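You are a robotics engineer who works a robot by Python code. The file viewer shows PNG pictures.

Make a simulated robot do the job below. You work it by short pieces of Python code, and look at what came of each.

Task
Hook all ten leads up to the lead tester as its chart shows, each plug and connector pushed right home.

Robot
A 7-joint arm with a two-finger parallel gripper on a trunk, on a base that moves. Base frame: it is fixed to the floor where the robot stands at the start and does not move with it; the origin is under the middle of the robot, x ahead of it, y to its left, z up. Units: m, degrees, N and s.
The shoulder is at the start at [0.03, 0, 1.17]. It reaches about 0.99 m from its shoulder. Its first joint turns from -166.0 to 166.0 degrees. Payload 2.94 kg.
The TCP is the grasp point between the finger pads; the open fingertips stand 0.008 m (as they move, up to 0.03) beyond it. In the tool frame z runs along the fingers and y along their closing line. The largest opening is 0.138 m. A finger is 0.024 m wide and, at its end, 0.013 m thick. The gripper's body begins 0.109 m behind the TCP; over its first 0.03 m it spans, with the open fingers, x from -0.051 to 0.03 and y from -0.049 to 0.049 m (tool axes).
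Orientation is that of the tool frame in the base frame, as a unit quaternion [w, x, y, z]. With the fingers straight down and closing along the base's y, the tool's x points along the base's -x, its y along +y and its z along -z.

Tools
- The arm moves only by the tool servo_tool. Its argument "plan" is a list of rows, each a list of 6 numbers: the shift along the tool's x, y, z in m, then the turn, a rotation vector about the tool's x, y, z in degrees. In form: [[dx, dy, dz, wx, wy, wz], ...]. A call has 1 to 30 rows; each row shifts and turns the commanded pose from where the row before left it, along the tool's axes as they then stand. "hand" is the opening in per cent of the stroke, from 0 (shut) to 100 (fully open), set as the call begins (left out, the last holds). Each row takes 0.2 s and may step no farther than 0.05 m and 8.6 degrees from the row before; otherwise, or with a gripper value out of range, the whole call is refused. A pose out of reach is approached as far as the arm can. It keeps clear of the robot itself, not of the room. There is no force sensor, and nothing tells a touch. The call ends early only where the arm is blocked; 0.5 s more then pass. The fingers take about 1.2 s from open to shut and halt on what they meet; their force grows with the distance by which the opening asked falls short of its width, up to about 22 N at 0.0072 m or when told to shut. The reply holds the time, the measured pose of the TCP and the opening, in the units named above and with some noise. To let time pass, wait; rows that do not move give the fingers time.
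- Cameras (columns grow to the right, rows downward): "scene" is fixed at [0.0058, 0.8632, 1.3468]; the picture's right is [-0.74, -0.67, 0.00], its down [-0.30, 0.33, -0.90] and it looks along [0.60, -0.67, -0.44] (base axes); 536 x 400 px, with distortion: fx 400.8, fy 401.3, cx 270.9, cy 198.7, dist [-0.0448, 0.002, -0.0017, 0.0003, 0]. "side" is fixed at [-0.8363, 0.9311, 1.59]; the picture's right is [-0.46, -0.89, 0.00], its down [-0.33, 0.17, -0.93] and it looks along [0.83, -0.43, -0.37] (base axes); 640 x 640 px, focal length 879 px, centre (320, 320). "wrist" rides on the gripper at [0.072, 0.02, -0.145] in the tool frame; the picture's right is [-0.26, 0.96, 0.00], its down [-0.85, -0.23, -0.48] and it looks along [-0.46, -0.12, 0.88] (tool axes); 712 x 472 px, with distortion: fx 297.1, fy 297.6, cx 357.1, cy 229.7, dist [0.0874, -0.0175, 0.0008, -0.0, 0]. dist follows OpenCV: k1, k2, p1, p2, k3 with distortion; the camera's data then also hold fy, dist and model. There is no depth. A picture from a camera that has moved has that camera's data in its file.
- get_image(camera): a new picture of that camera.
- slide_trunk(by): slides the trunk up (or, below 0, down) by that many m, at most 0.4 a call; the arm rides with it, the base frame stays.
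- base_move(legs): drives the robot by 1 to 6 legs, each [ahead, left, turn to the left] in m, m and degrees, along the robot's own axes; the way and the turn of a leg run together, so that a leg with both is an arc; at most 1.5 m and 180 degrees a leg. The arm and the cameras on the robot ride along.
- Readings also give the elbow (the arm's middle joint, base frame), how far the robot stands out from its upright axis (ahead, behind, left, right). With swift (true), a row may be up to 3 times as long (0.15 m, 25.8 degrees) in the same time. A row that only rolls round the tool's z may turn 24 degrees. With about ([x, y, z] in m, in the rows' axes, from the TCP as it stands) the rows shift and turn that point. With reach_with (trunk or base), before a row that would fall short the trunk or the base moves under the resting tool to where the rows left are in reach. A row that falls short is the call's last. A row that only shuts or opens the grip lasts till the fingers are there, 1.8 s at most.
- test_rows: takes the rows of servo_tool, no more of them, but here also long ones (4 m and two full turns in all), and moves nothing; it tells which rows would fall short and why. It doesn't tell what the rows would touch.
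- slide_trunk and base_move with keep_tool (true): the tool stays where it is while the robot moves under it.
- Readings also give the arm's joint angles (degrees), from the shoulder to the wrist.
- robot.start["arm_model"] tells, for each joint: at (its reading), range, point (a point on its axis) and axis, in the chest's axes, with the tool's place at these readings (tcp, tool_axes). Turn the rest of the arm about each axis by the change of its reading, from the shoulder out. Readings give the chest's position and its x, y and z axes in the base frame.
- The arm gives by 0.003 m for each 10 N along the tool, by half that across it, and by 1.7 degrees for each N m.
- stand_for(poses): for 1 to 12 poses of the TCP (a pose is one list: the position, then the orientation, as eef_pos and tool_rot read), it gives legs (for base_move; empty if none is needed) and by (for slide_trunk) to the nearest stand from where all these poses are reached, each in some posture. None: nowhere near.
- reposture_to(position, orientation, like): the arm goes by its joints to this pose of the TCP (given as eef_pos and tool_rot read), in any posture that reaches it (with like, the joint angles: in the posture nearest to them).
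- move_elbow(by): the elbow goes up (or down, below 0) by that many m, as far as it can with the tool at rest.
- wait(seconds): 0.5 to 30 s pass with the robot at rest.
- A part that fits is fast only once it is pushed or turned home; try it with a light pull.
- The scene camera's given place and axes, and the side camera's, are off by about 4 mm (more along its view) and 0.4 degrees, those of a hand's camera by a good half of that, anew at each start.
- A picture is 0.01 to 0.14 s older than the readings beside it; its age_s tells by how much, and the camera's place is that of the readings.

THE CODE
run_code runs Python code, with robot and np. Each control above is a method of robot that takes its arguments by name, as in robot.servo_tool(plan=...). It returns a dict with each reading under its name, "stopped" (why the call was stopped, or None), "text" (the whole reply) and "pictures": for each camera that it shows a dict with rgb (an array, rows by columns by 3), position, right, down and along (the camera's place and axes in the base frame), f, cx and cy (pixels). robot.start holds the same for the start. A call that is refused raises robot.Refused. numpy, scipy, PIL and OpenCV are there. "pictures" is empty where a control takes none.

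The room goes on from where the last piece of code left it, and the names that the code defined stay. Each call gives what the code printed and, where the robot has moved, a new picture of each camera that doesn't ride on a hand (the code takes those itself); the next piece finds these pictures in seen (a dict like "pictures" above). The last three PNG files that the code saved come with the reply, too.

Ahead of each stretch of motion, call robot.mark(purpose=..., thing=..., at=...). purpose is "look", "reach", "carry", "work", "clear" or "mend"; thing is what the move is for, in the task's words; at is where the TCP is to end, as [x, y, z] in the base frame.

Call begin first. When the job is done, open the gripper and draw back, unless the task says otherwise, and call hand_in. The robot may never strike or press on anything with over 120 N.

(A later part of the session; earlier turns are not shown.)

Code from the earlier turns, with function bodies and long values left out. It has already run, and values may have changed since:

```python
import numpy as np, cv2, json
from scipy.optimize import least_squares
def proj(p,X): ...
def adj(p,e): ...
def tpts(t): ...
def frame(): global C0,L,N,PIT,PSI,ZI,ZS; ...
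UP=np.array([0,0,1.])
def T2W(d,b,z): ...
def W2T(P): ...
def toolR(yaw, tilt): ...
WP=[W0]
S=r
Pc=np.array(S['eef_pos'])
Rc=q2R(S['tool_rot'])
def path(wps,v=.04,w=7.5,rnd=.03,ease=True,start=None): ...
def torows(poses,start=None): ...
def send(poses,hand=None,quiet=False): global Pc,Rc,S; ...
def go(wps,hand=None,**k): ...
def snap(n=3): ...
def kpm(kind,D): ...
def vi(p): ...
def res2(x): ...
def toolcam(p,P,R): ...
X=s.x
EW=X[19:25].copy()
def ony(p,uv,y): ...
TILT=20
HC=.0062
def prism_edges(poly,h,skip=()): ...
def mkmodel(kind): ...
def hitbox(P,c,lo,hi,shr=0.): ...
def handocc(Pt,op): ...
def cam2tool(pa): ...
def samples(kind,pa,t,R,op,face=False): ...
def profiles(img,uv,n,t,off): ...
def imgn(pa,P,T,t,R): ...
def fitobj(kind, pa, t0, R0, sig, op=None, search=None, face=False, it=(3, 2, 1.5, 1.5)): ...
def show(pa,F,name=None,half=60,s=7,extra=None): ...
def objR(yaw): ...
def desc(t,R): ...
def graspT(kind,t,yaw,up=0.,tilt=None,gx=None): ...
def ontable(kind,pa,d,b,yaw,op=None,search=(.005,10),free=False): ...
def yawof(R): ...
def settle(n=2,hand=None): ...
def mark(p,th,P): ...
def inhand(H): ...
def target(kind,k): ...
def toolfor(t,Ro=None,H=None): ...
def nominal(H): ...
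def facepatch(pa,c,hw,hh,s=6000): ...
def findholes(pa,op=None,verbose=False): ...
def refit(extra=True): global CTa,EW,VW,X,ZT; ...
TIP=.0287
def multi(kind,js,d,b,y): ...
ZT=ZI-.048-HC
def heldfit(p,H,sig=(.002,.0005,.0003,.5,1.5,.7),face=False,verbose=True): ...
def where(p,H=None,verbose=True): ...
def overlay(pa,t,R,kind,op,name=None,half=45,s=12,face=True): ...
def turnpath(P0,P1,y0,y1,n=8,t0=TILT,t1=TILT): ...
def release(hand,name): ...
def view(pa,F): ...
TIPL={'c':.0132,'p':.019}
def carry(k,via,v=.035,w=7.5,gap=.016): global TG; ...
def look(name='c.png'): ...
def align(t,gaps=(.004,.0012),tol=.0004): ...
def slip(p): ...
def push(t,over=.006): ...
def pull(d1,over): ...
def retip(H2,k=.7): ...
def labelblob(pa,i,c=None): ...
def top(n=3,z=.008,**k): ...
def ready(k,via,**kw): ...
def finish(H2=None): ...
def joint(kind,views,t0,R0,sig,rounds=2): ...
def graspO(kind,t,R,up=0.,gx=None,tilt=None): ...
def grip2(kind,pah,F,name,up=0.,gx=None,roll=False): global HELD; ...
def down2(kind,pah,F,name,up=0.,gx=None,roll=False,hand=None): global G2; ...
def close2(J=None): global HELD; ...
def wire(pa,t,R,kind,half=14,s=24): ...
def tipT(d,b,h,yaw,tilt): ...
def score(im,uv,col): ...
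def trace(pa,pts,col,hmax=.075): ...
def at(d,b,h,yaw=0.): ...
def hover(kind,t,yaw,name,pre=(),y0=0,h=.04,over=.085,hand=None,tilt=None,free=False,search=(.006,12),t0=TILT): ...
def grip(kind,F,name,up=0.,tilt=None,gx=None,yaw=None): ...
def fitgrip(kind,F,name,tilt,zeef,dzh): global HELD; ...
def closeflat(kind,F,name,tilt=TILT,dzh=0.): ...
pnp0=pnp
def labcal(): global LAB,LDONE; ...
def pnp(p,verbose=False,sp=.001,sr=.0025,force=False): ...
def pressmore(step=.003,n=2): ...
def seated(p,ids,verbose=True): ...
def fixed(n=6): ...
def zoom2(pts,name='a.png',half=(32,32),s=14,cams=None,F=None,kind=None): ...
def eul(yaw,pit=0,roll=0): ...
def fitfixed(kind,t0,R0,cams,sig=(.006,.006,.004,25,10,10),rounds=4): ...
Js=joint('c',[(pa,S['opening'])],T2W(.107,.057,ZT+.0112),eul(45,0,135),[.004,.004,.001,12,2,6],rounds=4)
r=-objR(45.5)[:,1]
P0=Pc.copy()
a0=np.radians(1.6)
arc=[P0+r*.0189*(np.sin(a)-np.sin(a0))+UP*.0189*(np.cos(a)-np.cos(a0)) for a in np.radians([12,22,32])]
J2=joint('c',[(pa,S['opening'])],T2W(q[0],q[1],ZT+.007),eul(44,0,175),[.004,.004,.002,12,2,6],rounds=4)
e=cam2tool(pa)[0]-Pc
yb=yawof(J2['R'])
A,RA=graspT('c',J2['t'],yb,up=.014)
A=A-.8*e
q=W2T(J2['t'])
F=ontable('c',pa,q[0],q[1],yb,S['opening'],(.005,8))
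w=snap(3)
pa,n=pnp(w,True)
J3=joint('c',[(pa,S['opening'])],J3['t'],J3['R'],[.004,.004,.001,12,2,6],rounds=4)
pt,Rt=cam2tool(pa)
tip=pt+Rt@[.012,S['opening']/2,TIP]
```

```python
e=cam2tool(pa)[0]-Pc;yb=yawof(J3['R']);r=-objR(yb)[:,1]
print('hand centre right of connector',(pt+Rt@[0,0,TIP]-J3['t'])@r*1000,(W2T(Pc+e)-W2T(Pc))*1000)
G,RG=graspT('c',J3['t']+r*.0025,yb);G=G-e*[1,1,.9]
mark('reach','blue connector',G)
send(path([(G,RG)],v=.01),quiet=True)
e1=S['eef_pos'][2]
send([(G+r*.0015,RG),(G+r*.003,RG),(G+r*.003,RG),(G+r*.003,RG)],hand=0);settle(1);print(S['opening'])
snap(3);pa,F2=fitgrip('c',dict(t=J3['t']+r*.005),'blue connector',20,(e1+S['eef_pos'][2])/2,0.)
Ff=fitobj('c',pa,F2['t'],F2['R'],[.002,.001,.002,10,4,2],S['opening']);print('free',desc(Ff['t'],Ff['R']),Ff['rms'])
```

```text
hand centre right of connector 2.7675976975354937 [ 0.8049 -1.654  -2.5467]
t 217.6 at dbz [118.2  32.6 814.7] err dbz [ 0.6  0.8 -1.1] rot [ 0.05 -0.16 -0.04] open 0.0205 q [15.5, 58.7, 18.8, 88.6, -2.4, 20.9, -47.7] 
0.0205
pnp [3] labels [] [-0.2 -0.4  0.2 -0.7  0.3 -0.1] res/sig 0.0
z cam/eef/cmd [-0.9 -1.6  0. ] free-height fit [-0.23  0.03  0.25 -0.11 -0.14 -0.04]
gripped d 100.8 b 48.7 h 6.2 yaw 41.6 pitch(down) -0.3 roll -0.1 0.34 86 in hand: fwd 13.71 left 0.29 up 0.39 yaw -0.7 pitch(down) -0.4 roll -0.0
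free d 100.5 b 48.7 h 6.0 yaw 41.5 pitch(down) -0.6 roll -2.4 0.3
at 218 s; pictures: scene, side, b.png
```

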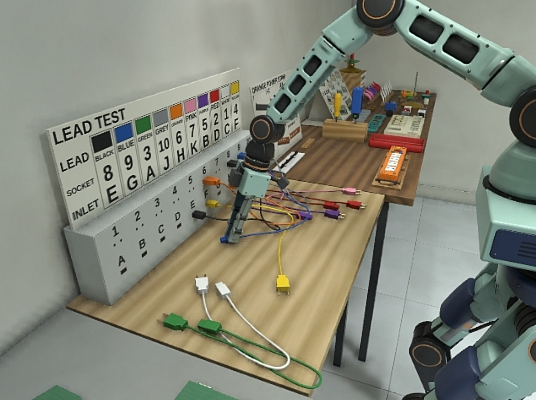

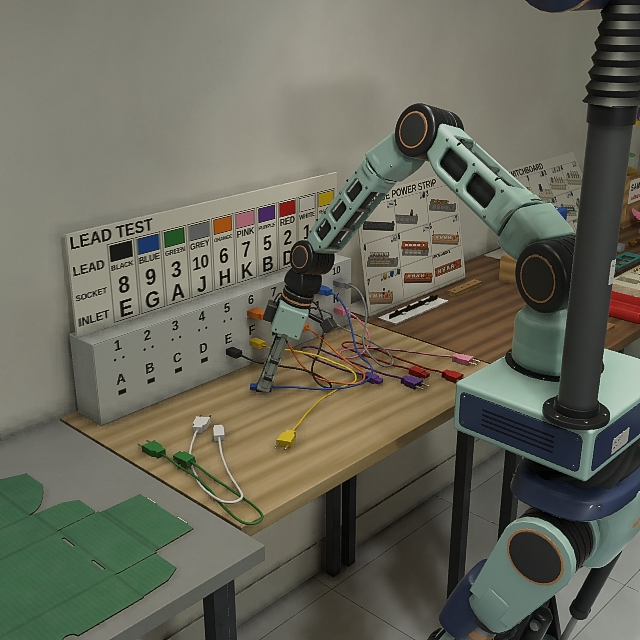

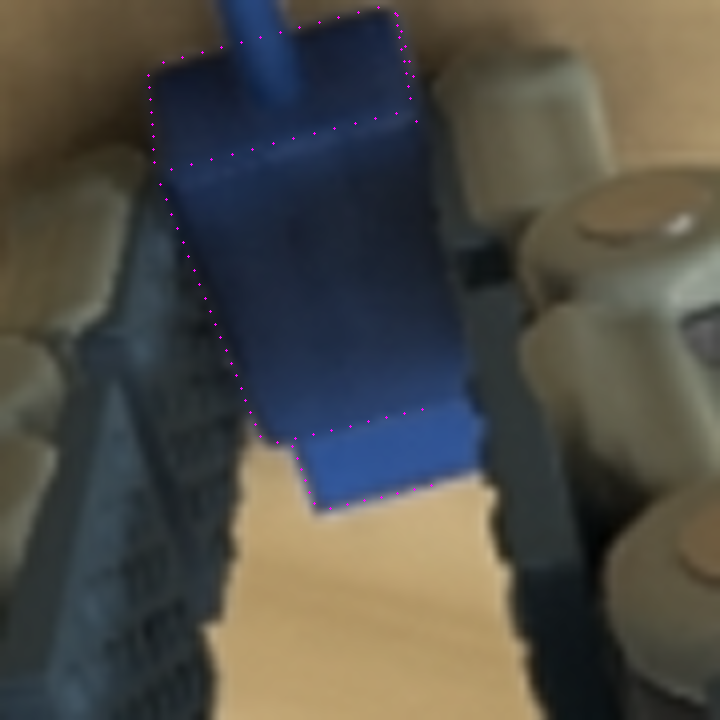

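```python
def carry(k,via,v=.035,w=7.5,gap=.016,appr=((.04,.012),(.018,0.))):
    global TG
    TG=target(HELD['kind'],k);Pp,Rp=toolfor(TG-N*(TIPL[HELD['kind']]+gap))
    wps=list(via)+[(Pp-N*a+UP*b,Rp) for a,b in appr]+[(Pp,Rp)]
    tr=robot.test_rows(plan=torows(wps))['text']
    if 'every row' not in tr: print(tr);raise RuntimeError('reach')
    mark('carry',HELD['name'],toolfor(TG)[0])
    go(wps,v=v,w=w,rnd=.02);settle(1)
    return look()
pa,t,R,H2=ready(6,[at(102,50,50,41),at(100,40,150,30),at(90,-20,180,15),at(68,-95,175,0),at(48,-102,130,0)],v=.03,appr=((.016,.02),(.008,.004)))
```

```text
t 221.4 at dbz [  46.7 -102.3  861.1] err dbz [ 2.3  0.2 -0.3] rot [-0.31 -0.03  0.08] open 0.0205 q [9.9, 57.8, 1.2, 75.8, 4.4, 26.7, -13.4] 
pnp [19 22 23] labels [4, 8] [ 0.  -0.4 -0.8 -0.4 -0.6 -0.3] res/sig 0.24
  held at d 24.5 b -103.0 h 54.1 yaw 0.2 pitch(down) 0.1 roll -0.4 | tool-cmd [ 1.2 -0.9 -0. ]
  off target: out 24.5 left -1.0 up -0.1
pnp [19 22 23] labels [4, 8] [ 0.  -0.4 -0.8 -0.4 -0.6 -0.3] res/sig 0.24
d 24.1 b -103.0 h 54.2 yaw -0.2 pitch(down) 2.0 roll -0.6 0.36 84 | in hand: fwd 14.04 left 0.30 up 0.42 yaw -0.4 pitch(down) 1.9 roll -0.2
at 222 s; pictures: scene, side, c.png
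```

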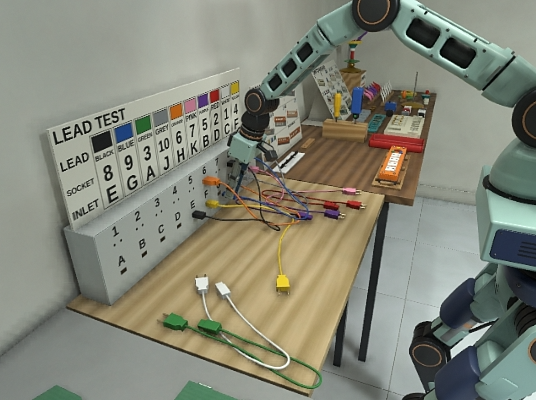

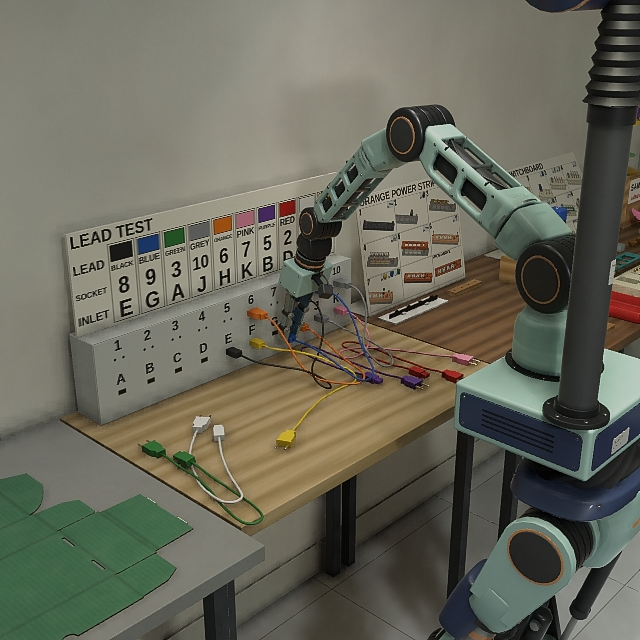

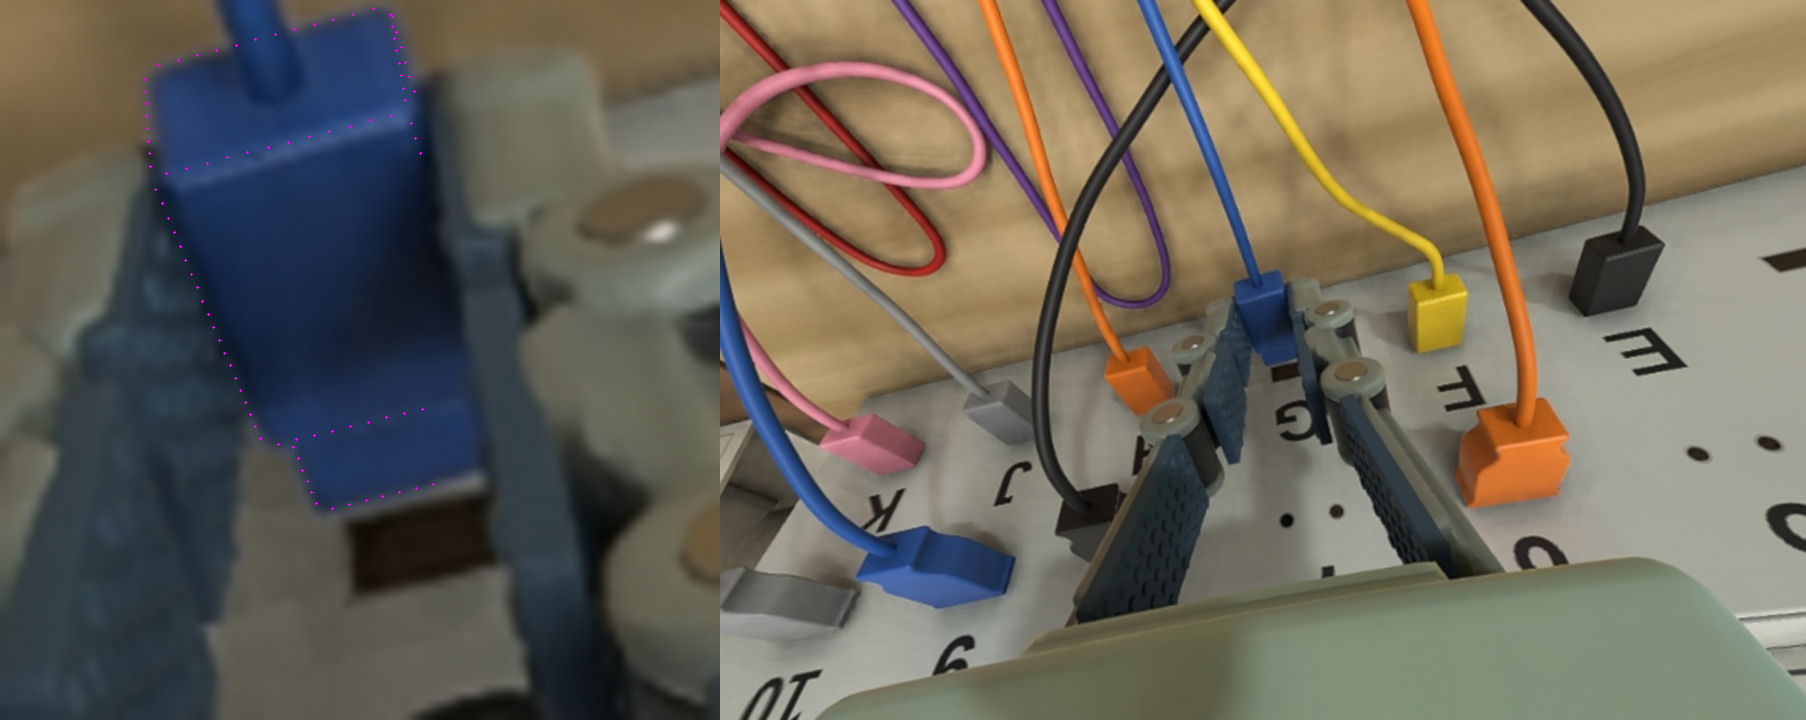

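```python
def push(t,over=.007):
    tl=TIPL[HELD['kind']];HELD['ref']=WP[-1]
    corr=TG-t;corr-=N*(corr@N);d0=-(t-TG)@N
    P1=Pc+corr+N*max(d0-tl-.0006,0.0003)
    send([(P1,Rc),(P1+N*.0028,Rc),(P1+N*.0056,Rc),(P1+N*.0056,Rc)],quiet=True)
    pa,t,R=look();d=-(t-TG)@N;sl=slip(WP[-1]);print('  slip px',sl)
    if d>tl-.002 or np.abs(sl).max()>1.2: print('NOT ENTERED');return False,t
    free=d0-(Pc-P1+N*max(d0-tl-.0006,0.0003))@N   # where the part would be without resistance
    send(path([(Pc+N*(free+over),Rc)],v=.005,ease=False),quiet=True);settle(1)
    pa,t,R=look();d1=-(t-TG)@N;sl=slip(WP[-1]);print('  slip px',sl,'lag',round((d1+over)*1000,1))
    if d1>.0006 and np.abs(sl).max()<=1.2:
        st=min(d1+.001,.005);d1,lag,sl=pressmore(st,1);over+=st
    if d1>.0008 or np.abs(sl).max()>1.2: print('NOT HOME?');return False,t
    return pull(d1,over)
HELD['ref']=HELD['pic'];print(slip(WP[-1]))
ok,t=finish(H2)
```

```text
[ 5.63 -2.4 ]
pnp [19 22 23] labels [4, 8] [-0.7  0.  -0.5  1.9  0.9 -0.1] res/sig 0.43
  held at d 15.9 b -101.5 h 53.7 yaw 0.2 pitch(down) 0.0 roll -0.4 | tool-cmd [ 1.  -0.4 -0.6]
  off target: out 15.9 left 0.5 up -0.5
pnp [19 22 23] labels [4, 8] [ 0.2 -0.5 -0.1 -0.8  0.9 -0. ] res/sig 0.63
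  held at d 13.6 b -102.3 h 53.8 yaw 0.2 pitch(down) 0.1 roll -0.4 | tool-cmd [ 0.4 -0.7 -1. ]
  off target: out 13.6 left -0.3 up -0.4
pnp [19 22 23] labels [4] [-0.6 -0.5 -1.1 -0.2  2.  -0.8] res/sig 0.85
  held at d 11.0 b -101.9 h 54.0 yaw 0.2 pitch(down) 0.5 roll -0.4 | tool-cmd [ 3.5 -0.6 -1. ]
  off target: out 11.0 left 0.1 up -0.2
  slip px [ 0.12 -0.09]
pnp [19 22 23] labels [4] [-0.1  0.1  0.5 -1.   2.2  0. ] res/sig 0.87
  held at d 0.6 b -102.0 h 54.1 yaw -0.1 pitch(down) 1.0 roll -0.0 | tool-cmd [ 7.5 -0.8 -0.6]
  off target: out 0.6 left -0.0 up -0.1
  slip px [ 0.01 -0.21] lag 7.6
pnp [19 22 23] labels [4, 7] [-0.4  0.   0.2  1.6 -3.5  1.3] res/sig 1.9
  held at d -0.5 b -101.9 h 53.9 yaw 0.3 pitch(down) 0.9 roll 0.1 | tool-cmd [ 8.1 -0.9 -0.9]
  off target: out -0.5 left 0.1 up -0.3
  slip px [ 0.14 -0.11] lag 8.5
pnp [19 22 23] labels [4] [ 0.8 -0.2 -0.6 -0.1  1.5  0.3] res/sig 0.81
  held at d 0.1 b -102.0 h 54.0 yaw 0.1 pitch(down) -0.0 roll -0.1 | tool-cmd [-0.8 -0.8 -1.2]
  off target: out 0.1 left 0.0 up -0.2
  pull: moved 0.59 slip [ 0.18 -0.1 ]
MOVED
at 227 s; pictures: scene, side, c.png
```

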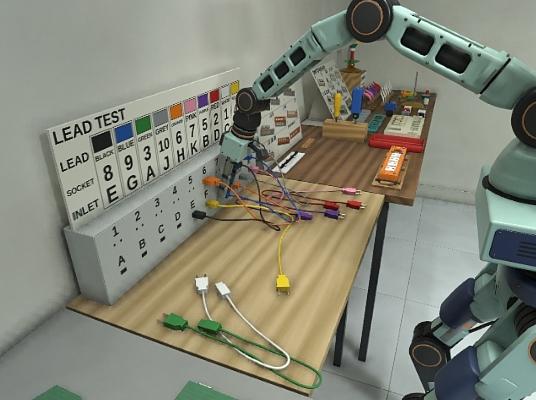

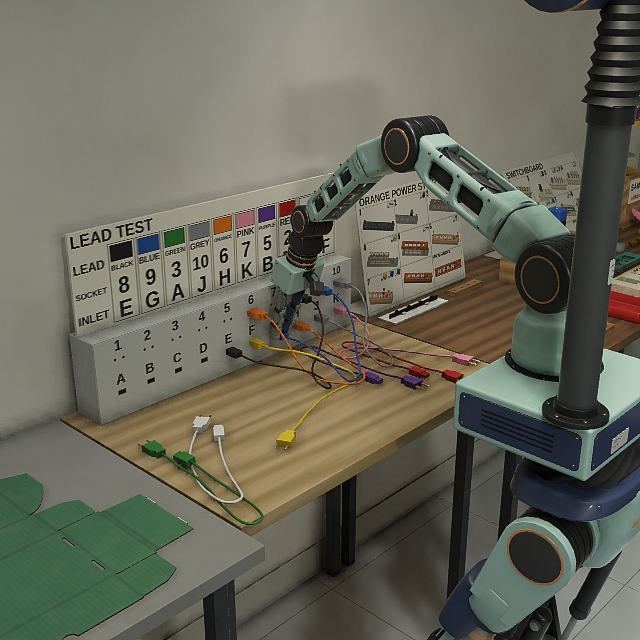

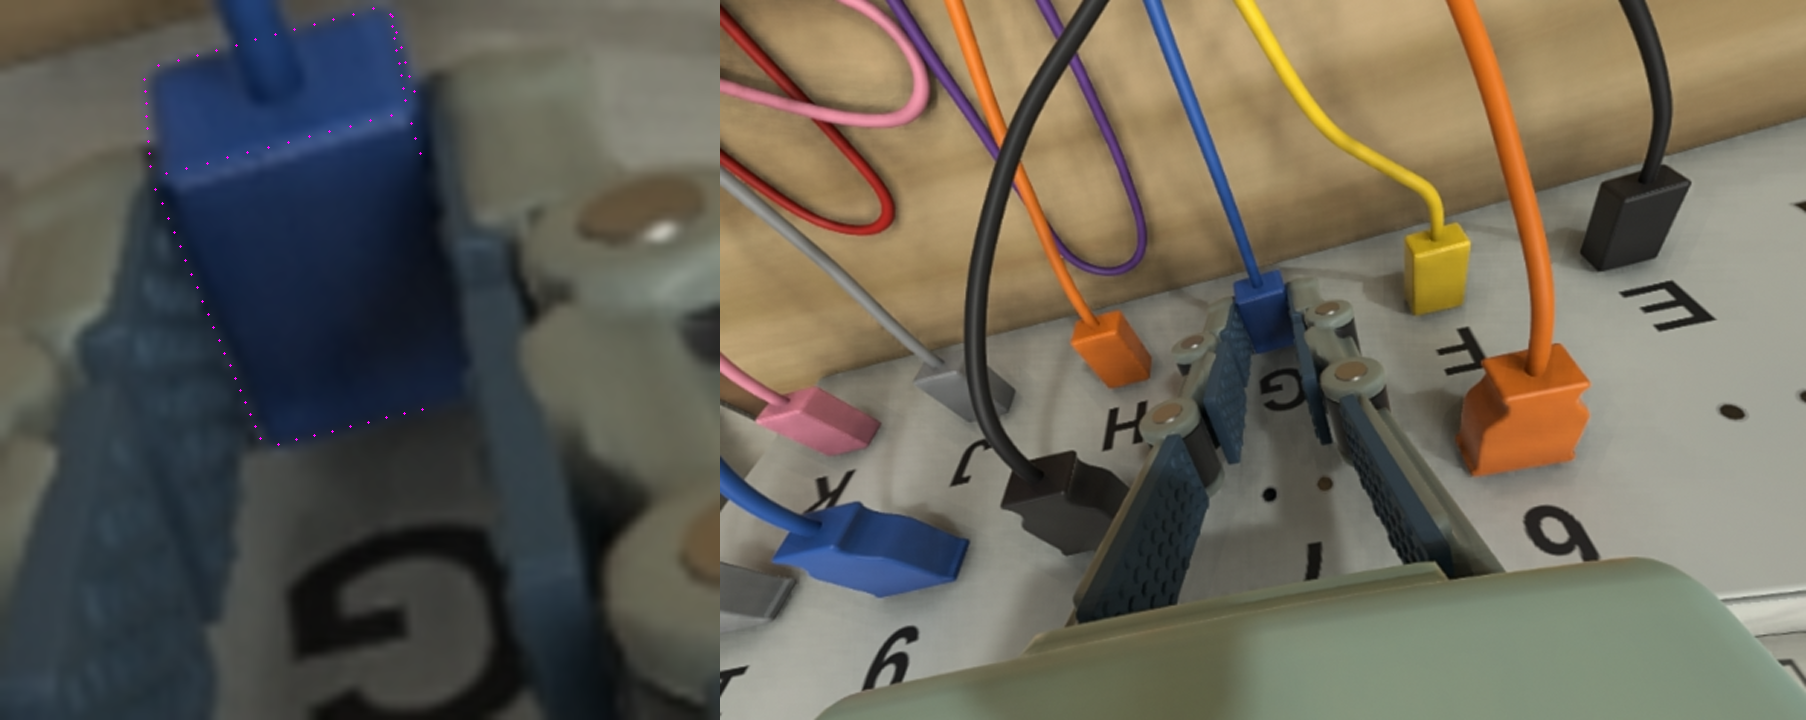

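```python
def pnp(p,verbose=False,sp=.001,sr=.0025,force=False):
    pa=adj(p,EW);I,UV=findholes(pa);P=list(tpts(X)[I]) if len(I) else [];UV=list(UV);W=[.06]*len(I);J=[]
    if len(I)<7 or force:
        for i,(Q,m,dmin,cnt) in LAB.items():
            if dmin>.35 or cnt<2: continue
            r=labelblob(pa,i)
            if r is None or np.abs(r[1]-m).max()>.13 or np.linalg.norm(r[0]-Q)>.004: continue
            P.append(Q);UV.append(proj(pa,r[0])[0]);W.append(.16);J.append(i)
    if len(P)==0: return pa,0
    P=np.array(P);UV=np.array(UV);W=np.array(W)[:,None];sg=np.array([sp]*3+[sr]*3)
    while True:
        s=least_squares(lambda v:np.r_[((proj(adj(pa,v),P)-UV)/W).ravel(),v/sg],np.zeros(6),x_scale=sg,loss='soft_l1',f_scale=2)
        r=np.linalg.norm(s.fun[:-6].reshape(-1,2),axis=1)[len(I):]
        if len(r)==0 or r.max()<2.5:break
        k=r.argmax();J.pop(k);P=np.delete(P,len(I)+k,0);UV=np.delete(UV,len(I)+k,0);W=np.delete(W,len(I)+k,0)
        if len(P)==0:return pa,0
    if verbose:print('pnp',I,'labels',J,(s.x*1000).round(1),'res/sig',(s.fun[:-6]).std().round(2))
    return adj(pa,s.x),len(I)+len(J)*2//3
for p in WP[-3:]: where(p)
send([(Pc-N*.0012,Rc),(Pc-N*.0012,Rc)],quiet=True);pa,t,R=look();print(slip(WP[-1]))
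pa_,o=seated(WP[-1],[('p',5),('p',8),('c',5),('c',7)])
```

```text
pnp [19 22 23] labels [4] [-0.1  0.1  0.5 -1.   2.2  0. ] res/sig 0.87
  held at d 0.6 b -102.0 h 54.1 yaw -0.1 pitch(down) 1.0 roll -0.0 | tool-cmd [ 7.5 -0.8 -0.6]
pnp [19 22 23] labels [4] [ 0.5  0.  -0.6 -0.1  2.3 -0.1] res/sig 1.3
  held at d 0.3 b -102.0 h 54.2 yaw 0.0 pitch(down) 1.1 roll -0.0 | tool-cmd [ 8.8 -0.9 -0.6]
pnp [19 22 23] labels [4] [ 0.8 -0.2 -0.6 -0.1  1.5  0.3] res/sig 0.81
  held at d 0.1 b -102.0 h 54.0 yaw 0.1 pitch(down) -0.0 roll -0.1 | tool-cmd [-0.8 -0.8 -1.2]
pnp [19 22 23] labels [4] [-0.4 -0.4  0.2 -1.5  1.8 -0. ] res/sig 0.82
  held at d 0.3 b -102.0 h 54.0 yaw 0.0 pitch(down) -0.1 roll -0.1 | tool-cmd [-1.8 -0.8 -1.2]
  off target: out 0.3 left 0.0 up -0.2
[-0.03 -0.09]
p 5 d 0.1 b -34.0 h 124.4 yaw -0.0 pitch(down) -0.4 roll 0.1 0.12 49
p 8 d 0.4 b -238.1 h 124.8 yaw -0.0 pitch(down) -0.3 roll -0.4 0.17 76
c 5 d 0.2 b -33.9 h 54.1 yaw -0.2 pitch(down) -0.4 roll -0.3 0.33 117
c 7 d 0.5 b -170.0 h 54.2 yaw -0.1 pitch(down) -0.4 roll -0.1 0.35 107
at 228 s; pictures: scene, side, c.png
```

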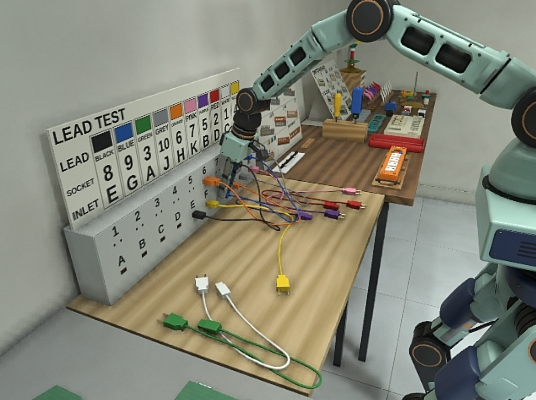

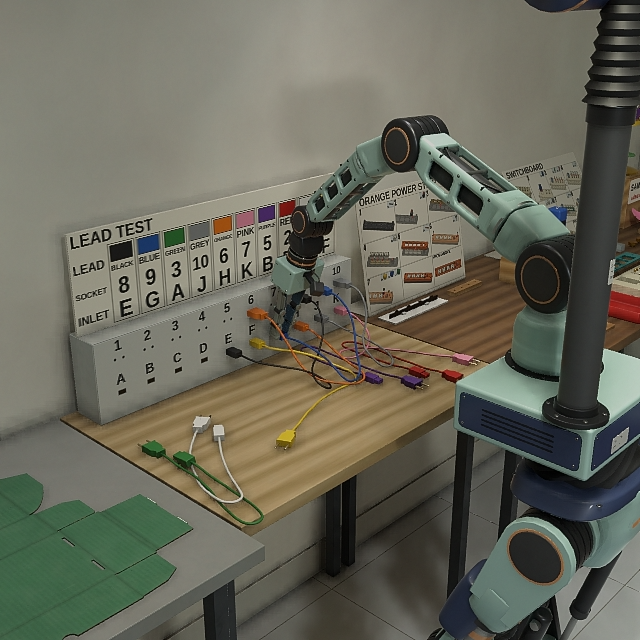

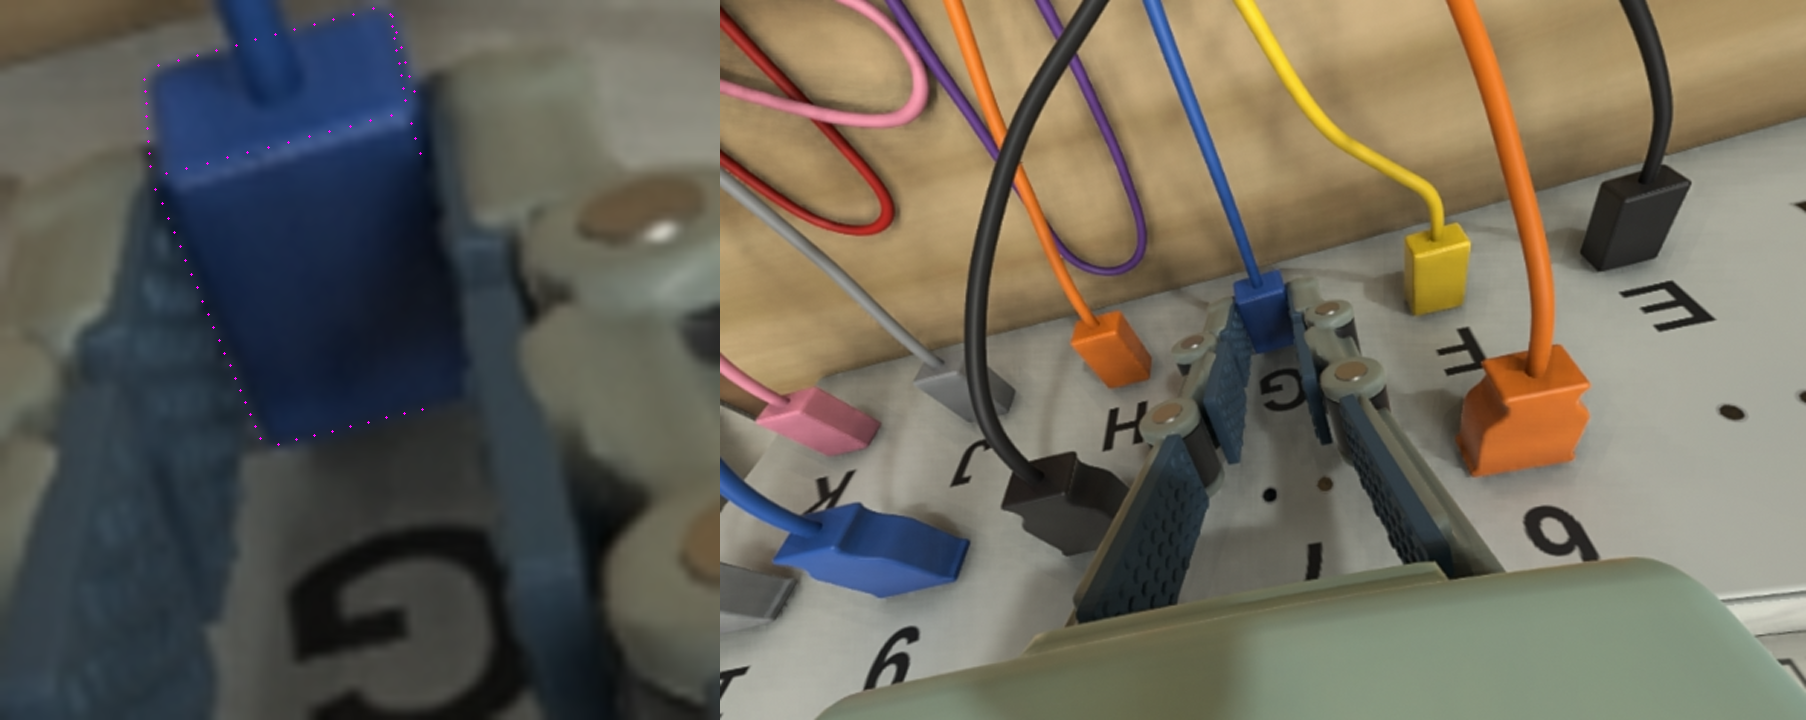

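```python
cams=fixed()
Jp=fitfixed('p',T2W(.350,-.360,ZT+HC),eul(-170),cams,sig=(.006,.006,.001,3,3,10));print(desc(Jp['t'],Jp['R']))
zoom2(T2W(.2,-.22,ZT+.03),'a.png',half=(100,90),s=5,cams=cams,F=Jp,kind='p');top()
```

```text
d 350.1 b -365.6 h 6.9 yaw -166.8 pitch(down) -1.2 roll 1.4
at 228 s; pictures: a.png, b.png, c.png
```

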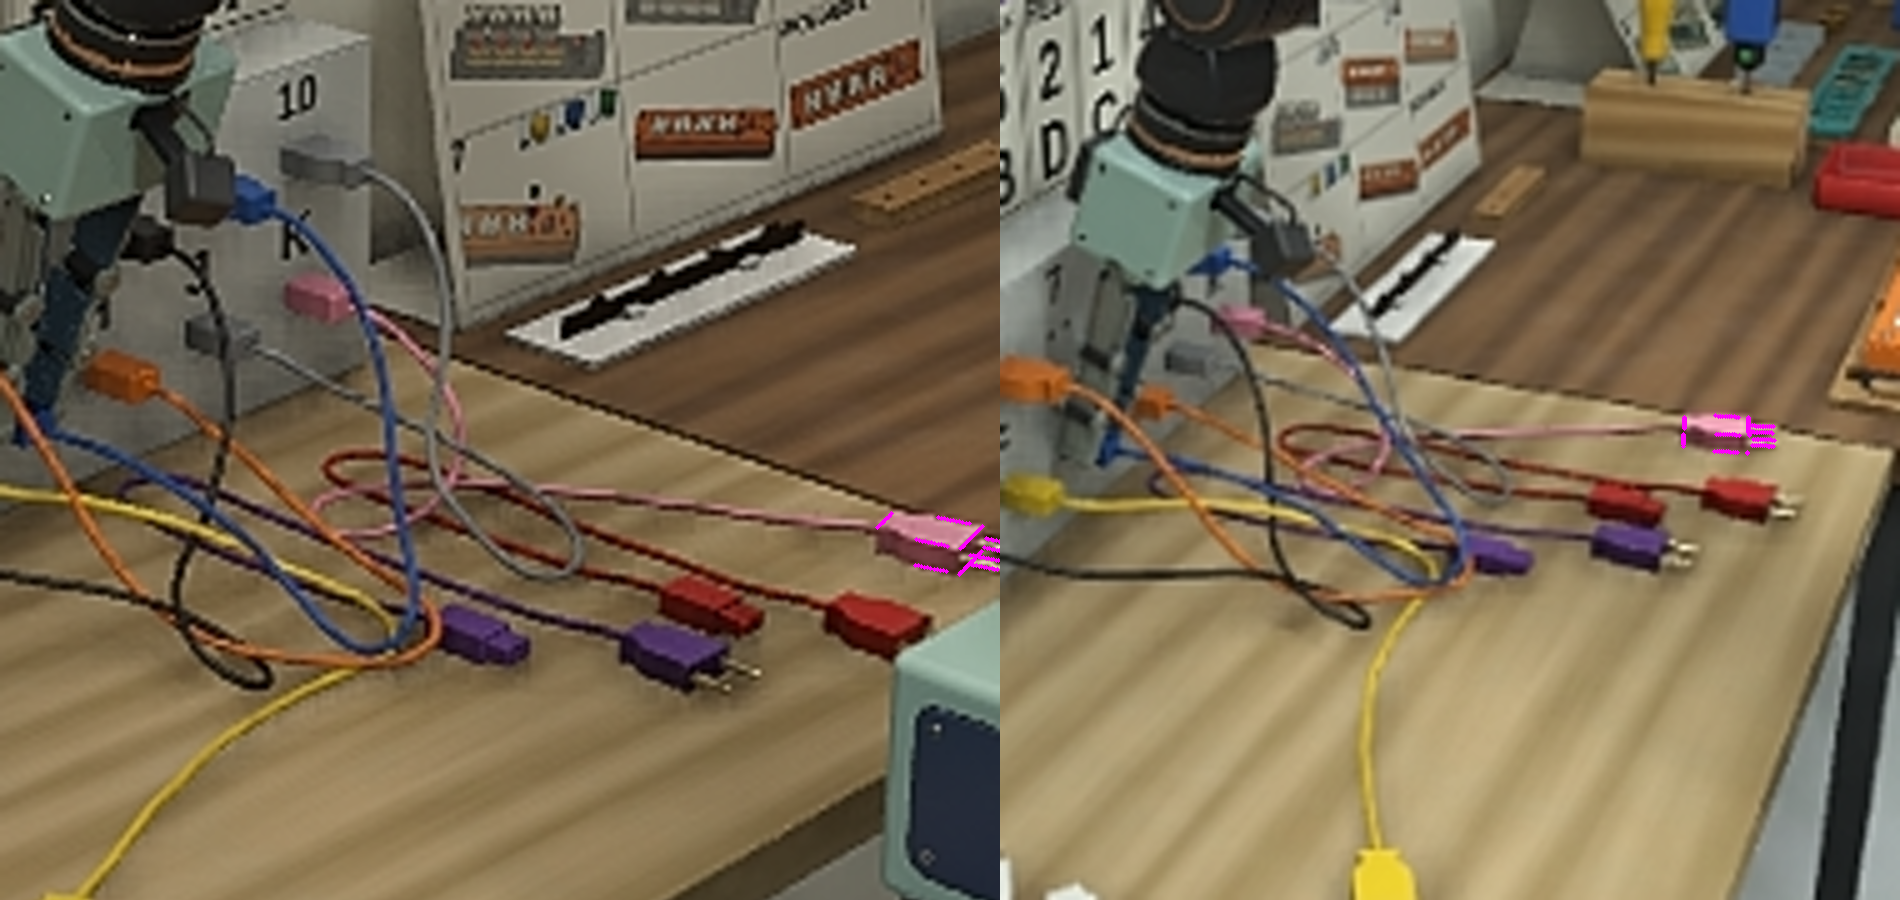

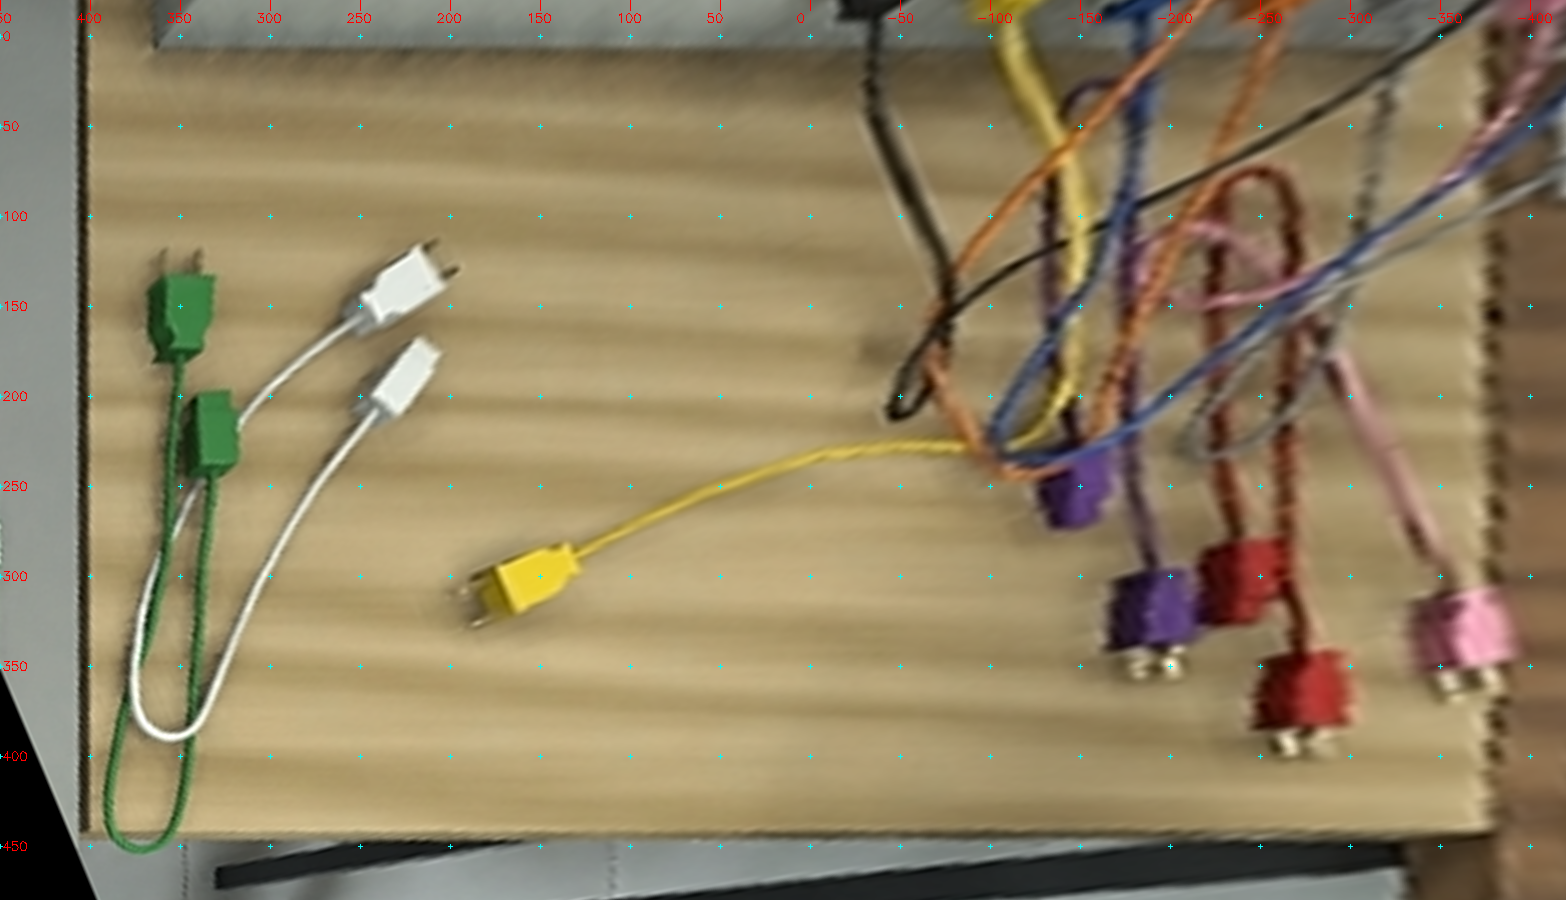

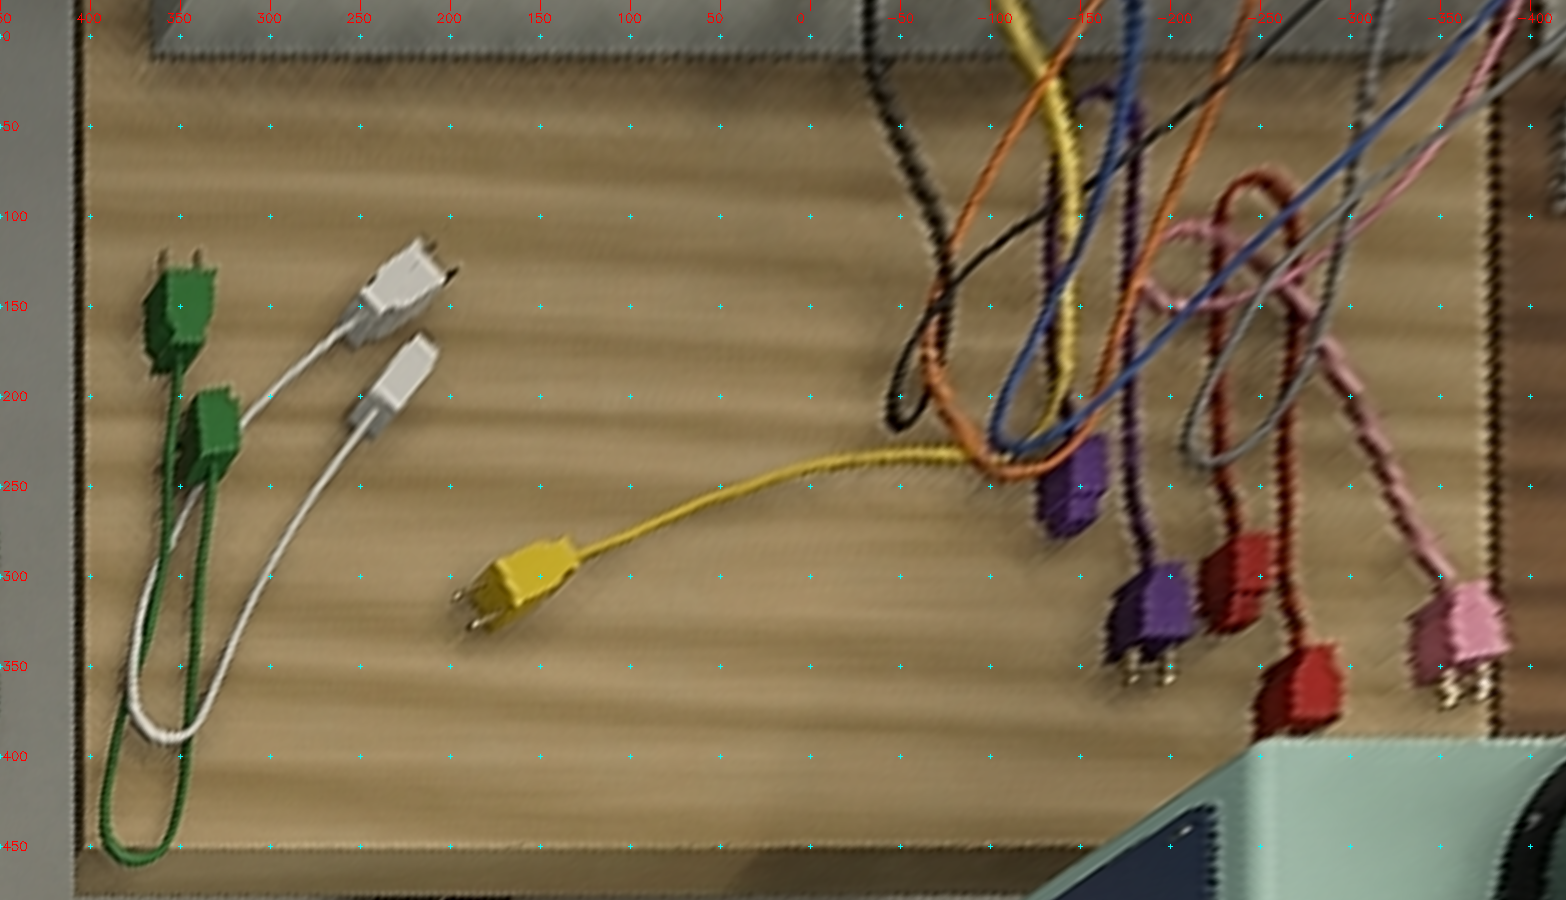

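```python
mark('clear','blue connector',Pc-N*.04+UP*.14)
send([(Pc,Rc)],hand=20,quiet=True)
pre=[(Pc-N*.008+UP*.025,Rc),(Pc-N*.025+UP*.09,Rc),(Pc-N*.05+UP*.135,toolR(-8,20))]
def hover(kind,t,yaw,name,pre=(),y0=0,h=.04,over=.085,hand=None,tilt=None,free=False,search=(.006,12),t0=TILT,late=None):
    tilt=TILT if tilt is None else tilt
    G,RG=graspT(kind,t,yaw,tilt=tilt);P0=pre[-1][0] if len(pre) else Pc
    top=G+UP*over
    wps=list(pre)+turnpath(P0,top,y0,yaw,max(1,int(abs(yaw-y0)/25)),t0,tilt)+[(G+UP*h,RG)]
    poses=path(wps)
    tr=robot.test_rows(plan=torows(wps))['text']
    if 'every row' not in tr: print(tr);raise RuntimeError('reach')
    mark('reach',name,G)
    send(poses,hand);settle(1)
    w=snap(2);pa,n=pnp(w);q=W2T(t)
    F=ontable(kind,pa,q[0],q[1],yaw,S['opening'],search,free);print(name,desc(F['t'],F['R']),F['rms'],F['n'],'holes',n)
    view(pa,F)
    return pa,F
pa,F=hover('p',T2W(.350,-.364,ZT+HC),-167,'pink plug',pre,y0=-8,hand=26,over=.12,search=(.009,14))
```

```text
t 234.4 at dbz [ 325.3 -358.3  852.4] err dbz [ 0.1  0.9 -3.9] rot [-0.19  0.32  0.27] open 0.0366 q [7.4, 69.4, -46.4, 75.6, 31.4, 64.0, 113.9] 
pink plug d 349.4 b -363.8 h 6.1 yaw -168.6 pitch(down) 0.2 roll 0.1 0.16 115 holes 0
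at 235 s; pictures: scene, side, a.png
```

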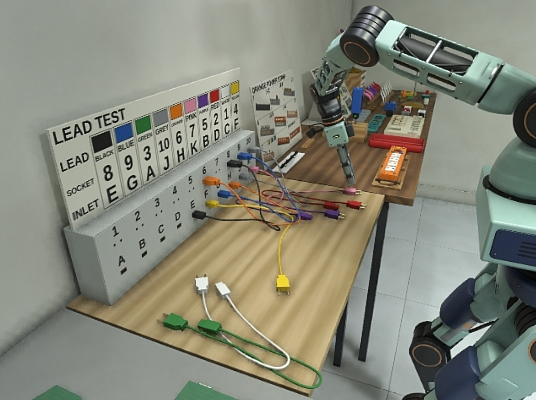

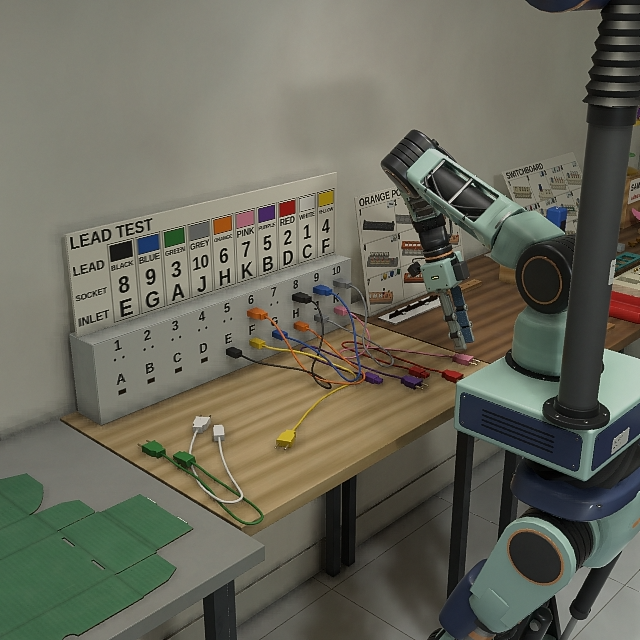

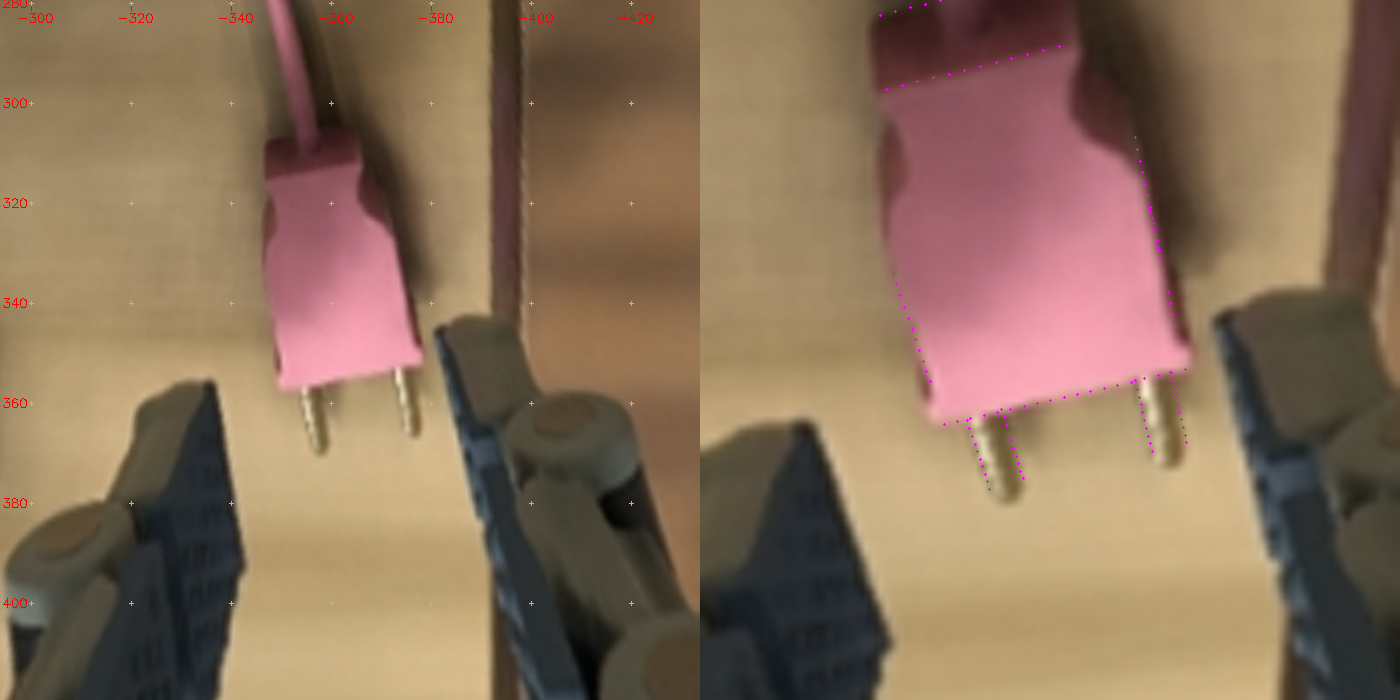

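```python
pa,F2=grip('p',F,'pink plug')
# how well do encoder heights agree with landmark heights?
dz=[]
for p in WP[-70:]:
    pa_,n=pnp0(p)
    if n>=5: dz.append((cam2tool(pa_)[0][2]-cam2tool(adj(p,EW))[0][2])*1000)
print(np.mean(dz).round(2),np.std(dz).round(2),len(dz))
```

```text
hover err [ 0.4347  1.7526 -3.8333] 0
down: off [0.6 0.1 1.8]
t 236.3 at dbz [ 324.3 -359.9  815.8] err dbz [ 1.   1.2 -1.4] rot [-0.11  0.26  0.14] open 0.0278 q [9.1, 73.4, -45.0, 72.7, 32.8, 63.0, 116.0] 
z cam/eef/cmd [-1.5 -1.5  0. ] free-height fit [-0.37  0.09  0.33  0.04  0.14  0.03]
gripped d 349.5 b -364.2 h 6.2 yaw -168.4 pitch(down) 0.1 roll 0.1 0.13 72 in hand: fwd 15.03 left 0.45 up -0.83 yaw 0.2 pitch(down) 0.3 roll 0.1
0.1 0.55 32
at 236 s; pictures: scene, side, b.png
```

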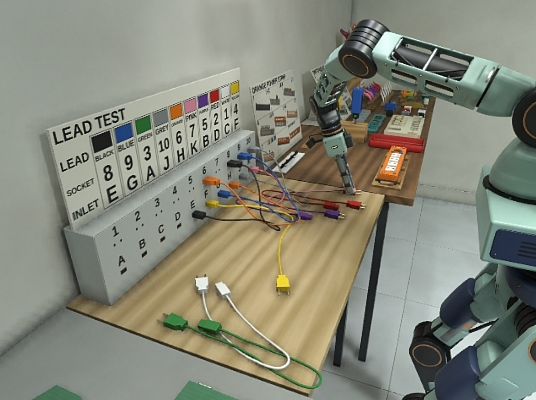

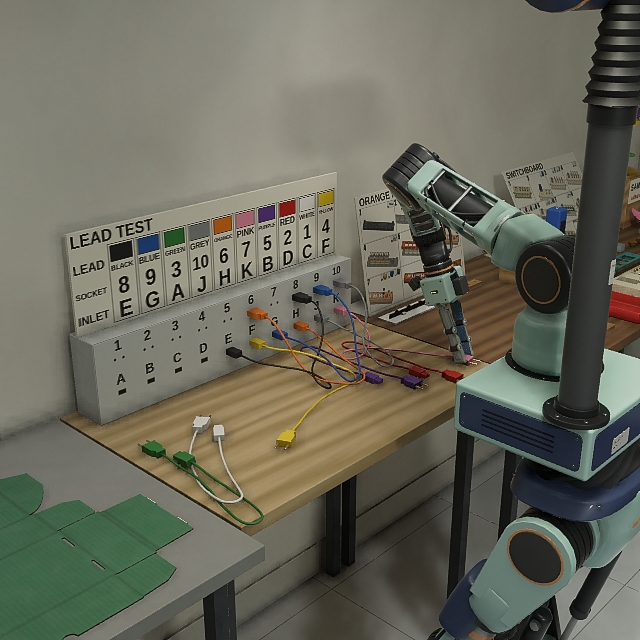

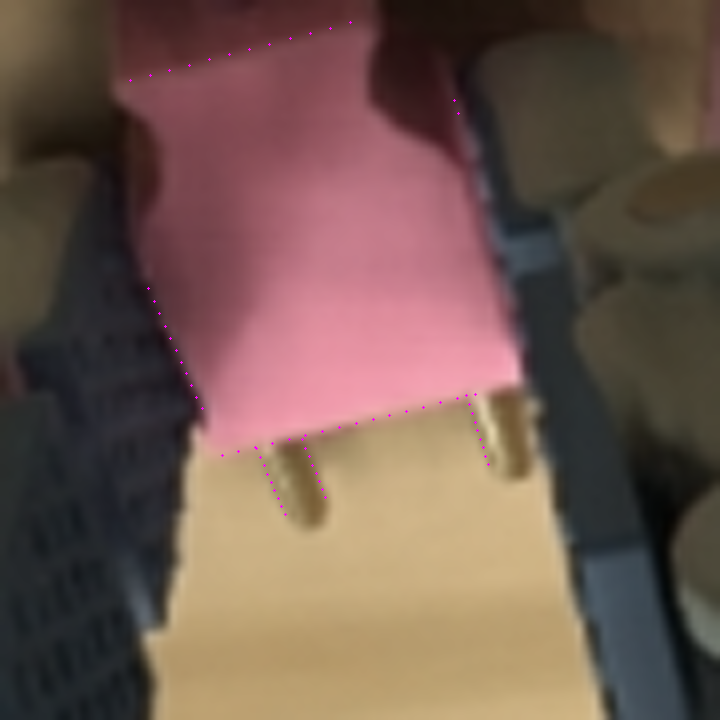

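```python
via=[at(345,-362,45,-168),at(320,-345,115,-150),at(275,-310,160,-120),at(225,-265,185,-88),at(175,-215,195,-55),at(125,-160,195,-25),at(88,-112,175,-3)]
pa,t,R,H2=ready(6,via,v=.03,appr=((.035,.02),(.016,0.)))
top()
```

```text
t 242.2 at dbz [  53.8 -102.5  932.4] err dbz [ 1.2  1.9 -1.3] rot [0.14 0.05 0.16] open 0.0282 q [10.0, 49.9, 1.0, 78.4, 4.9, 32.2, -13.5] 
pnp [ 3 17 18 19 23] labels [3, 4, 8, 14, 15, 16, 18, 19] [ 0.2  1.1  0.3 -1.7 -0.7 -0.9] res/sig 0.43
  held at d 29.9 b -100.6 h 123.7 yaw 0.2 pitch(down) 0.0 roll 0.1 | tool-cmd [ 0.9  1.3 -0.6]
  off target: out 29.9 left 1.4 up -0.6
pnp [ 3 17 18 19 23] labels [3, 4, 8, 14, 15, 16, 18, 19] [ 0.2  1.1  0.3 -1.7 -0.7 -0.9] res/sig 0.43
d 30.0 b -100.7 h 123.7 yaw -0.6 pitch(down) -0.1 roll 0.2 0.11 74 | in hand: fwd 14.94 left 0.37 up -0.83 yaw -0.8 pitch(down) -0.1 roll 0.1
at 242 s; pictures: scene, side, b.png, c.png
```

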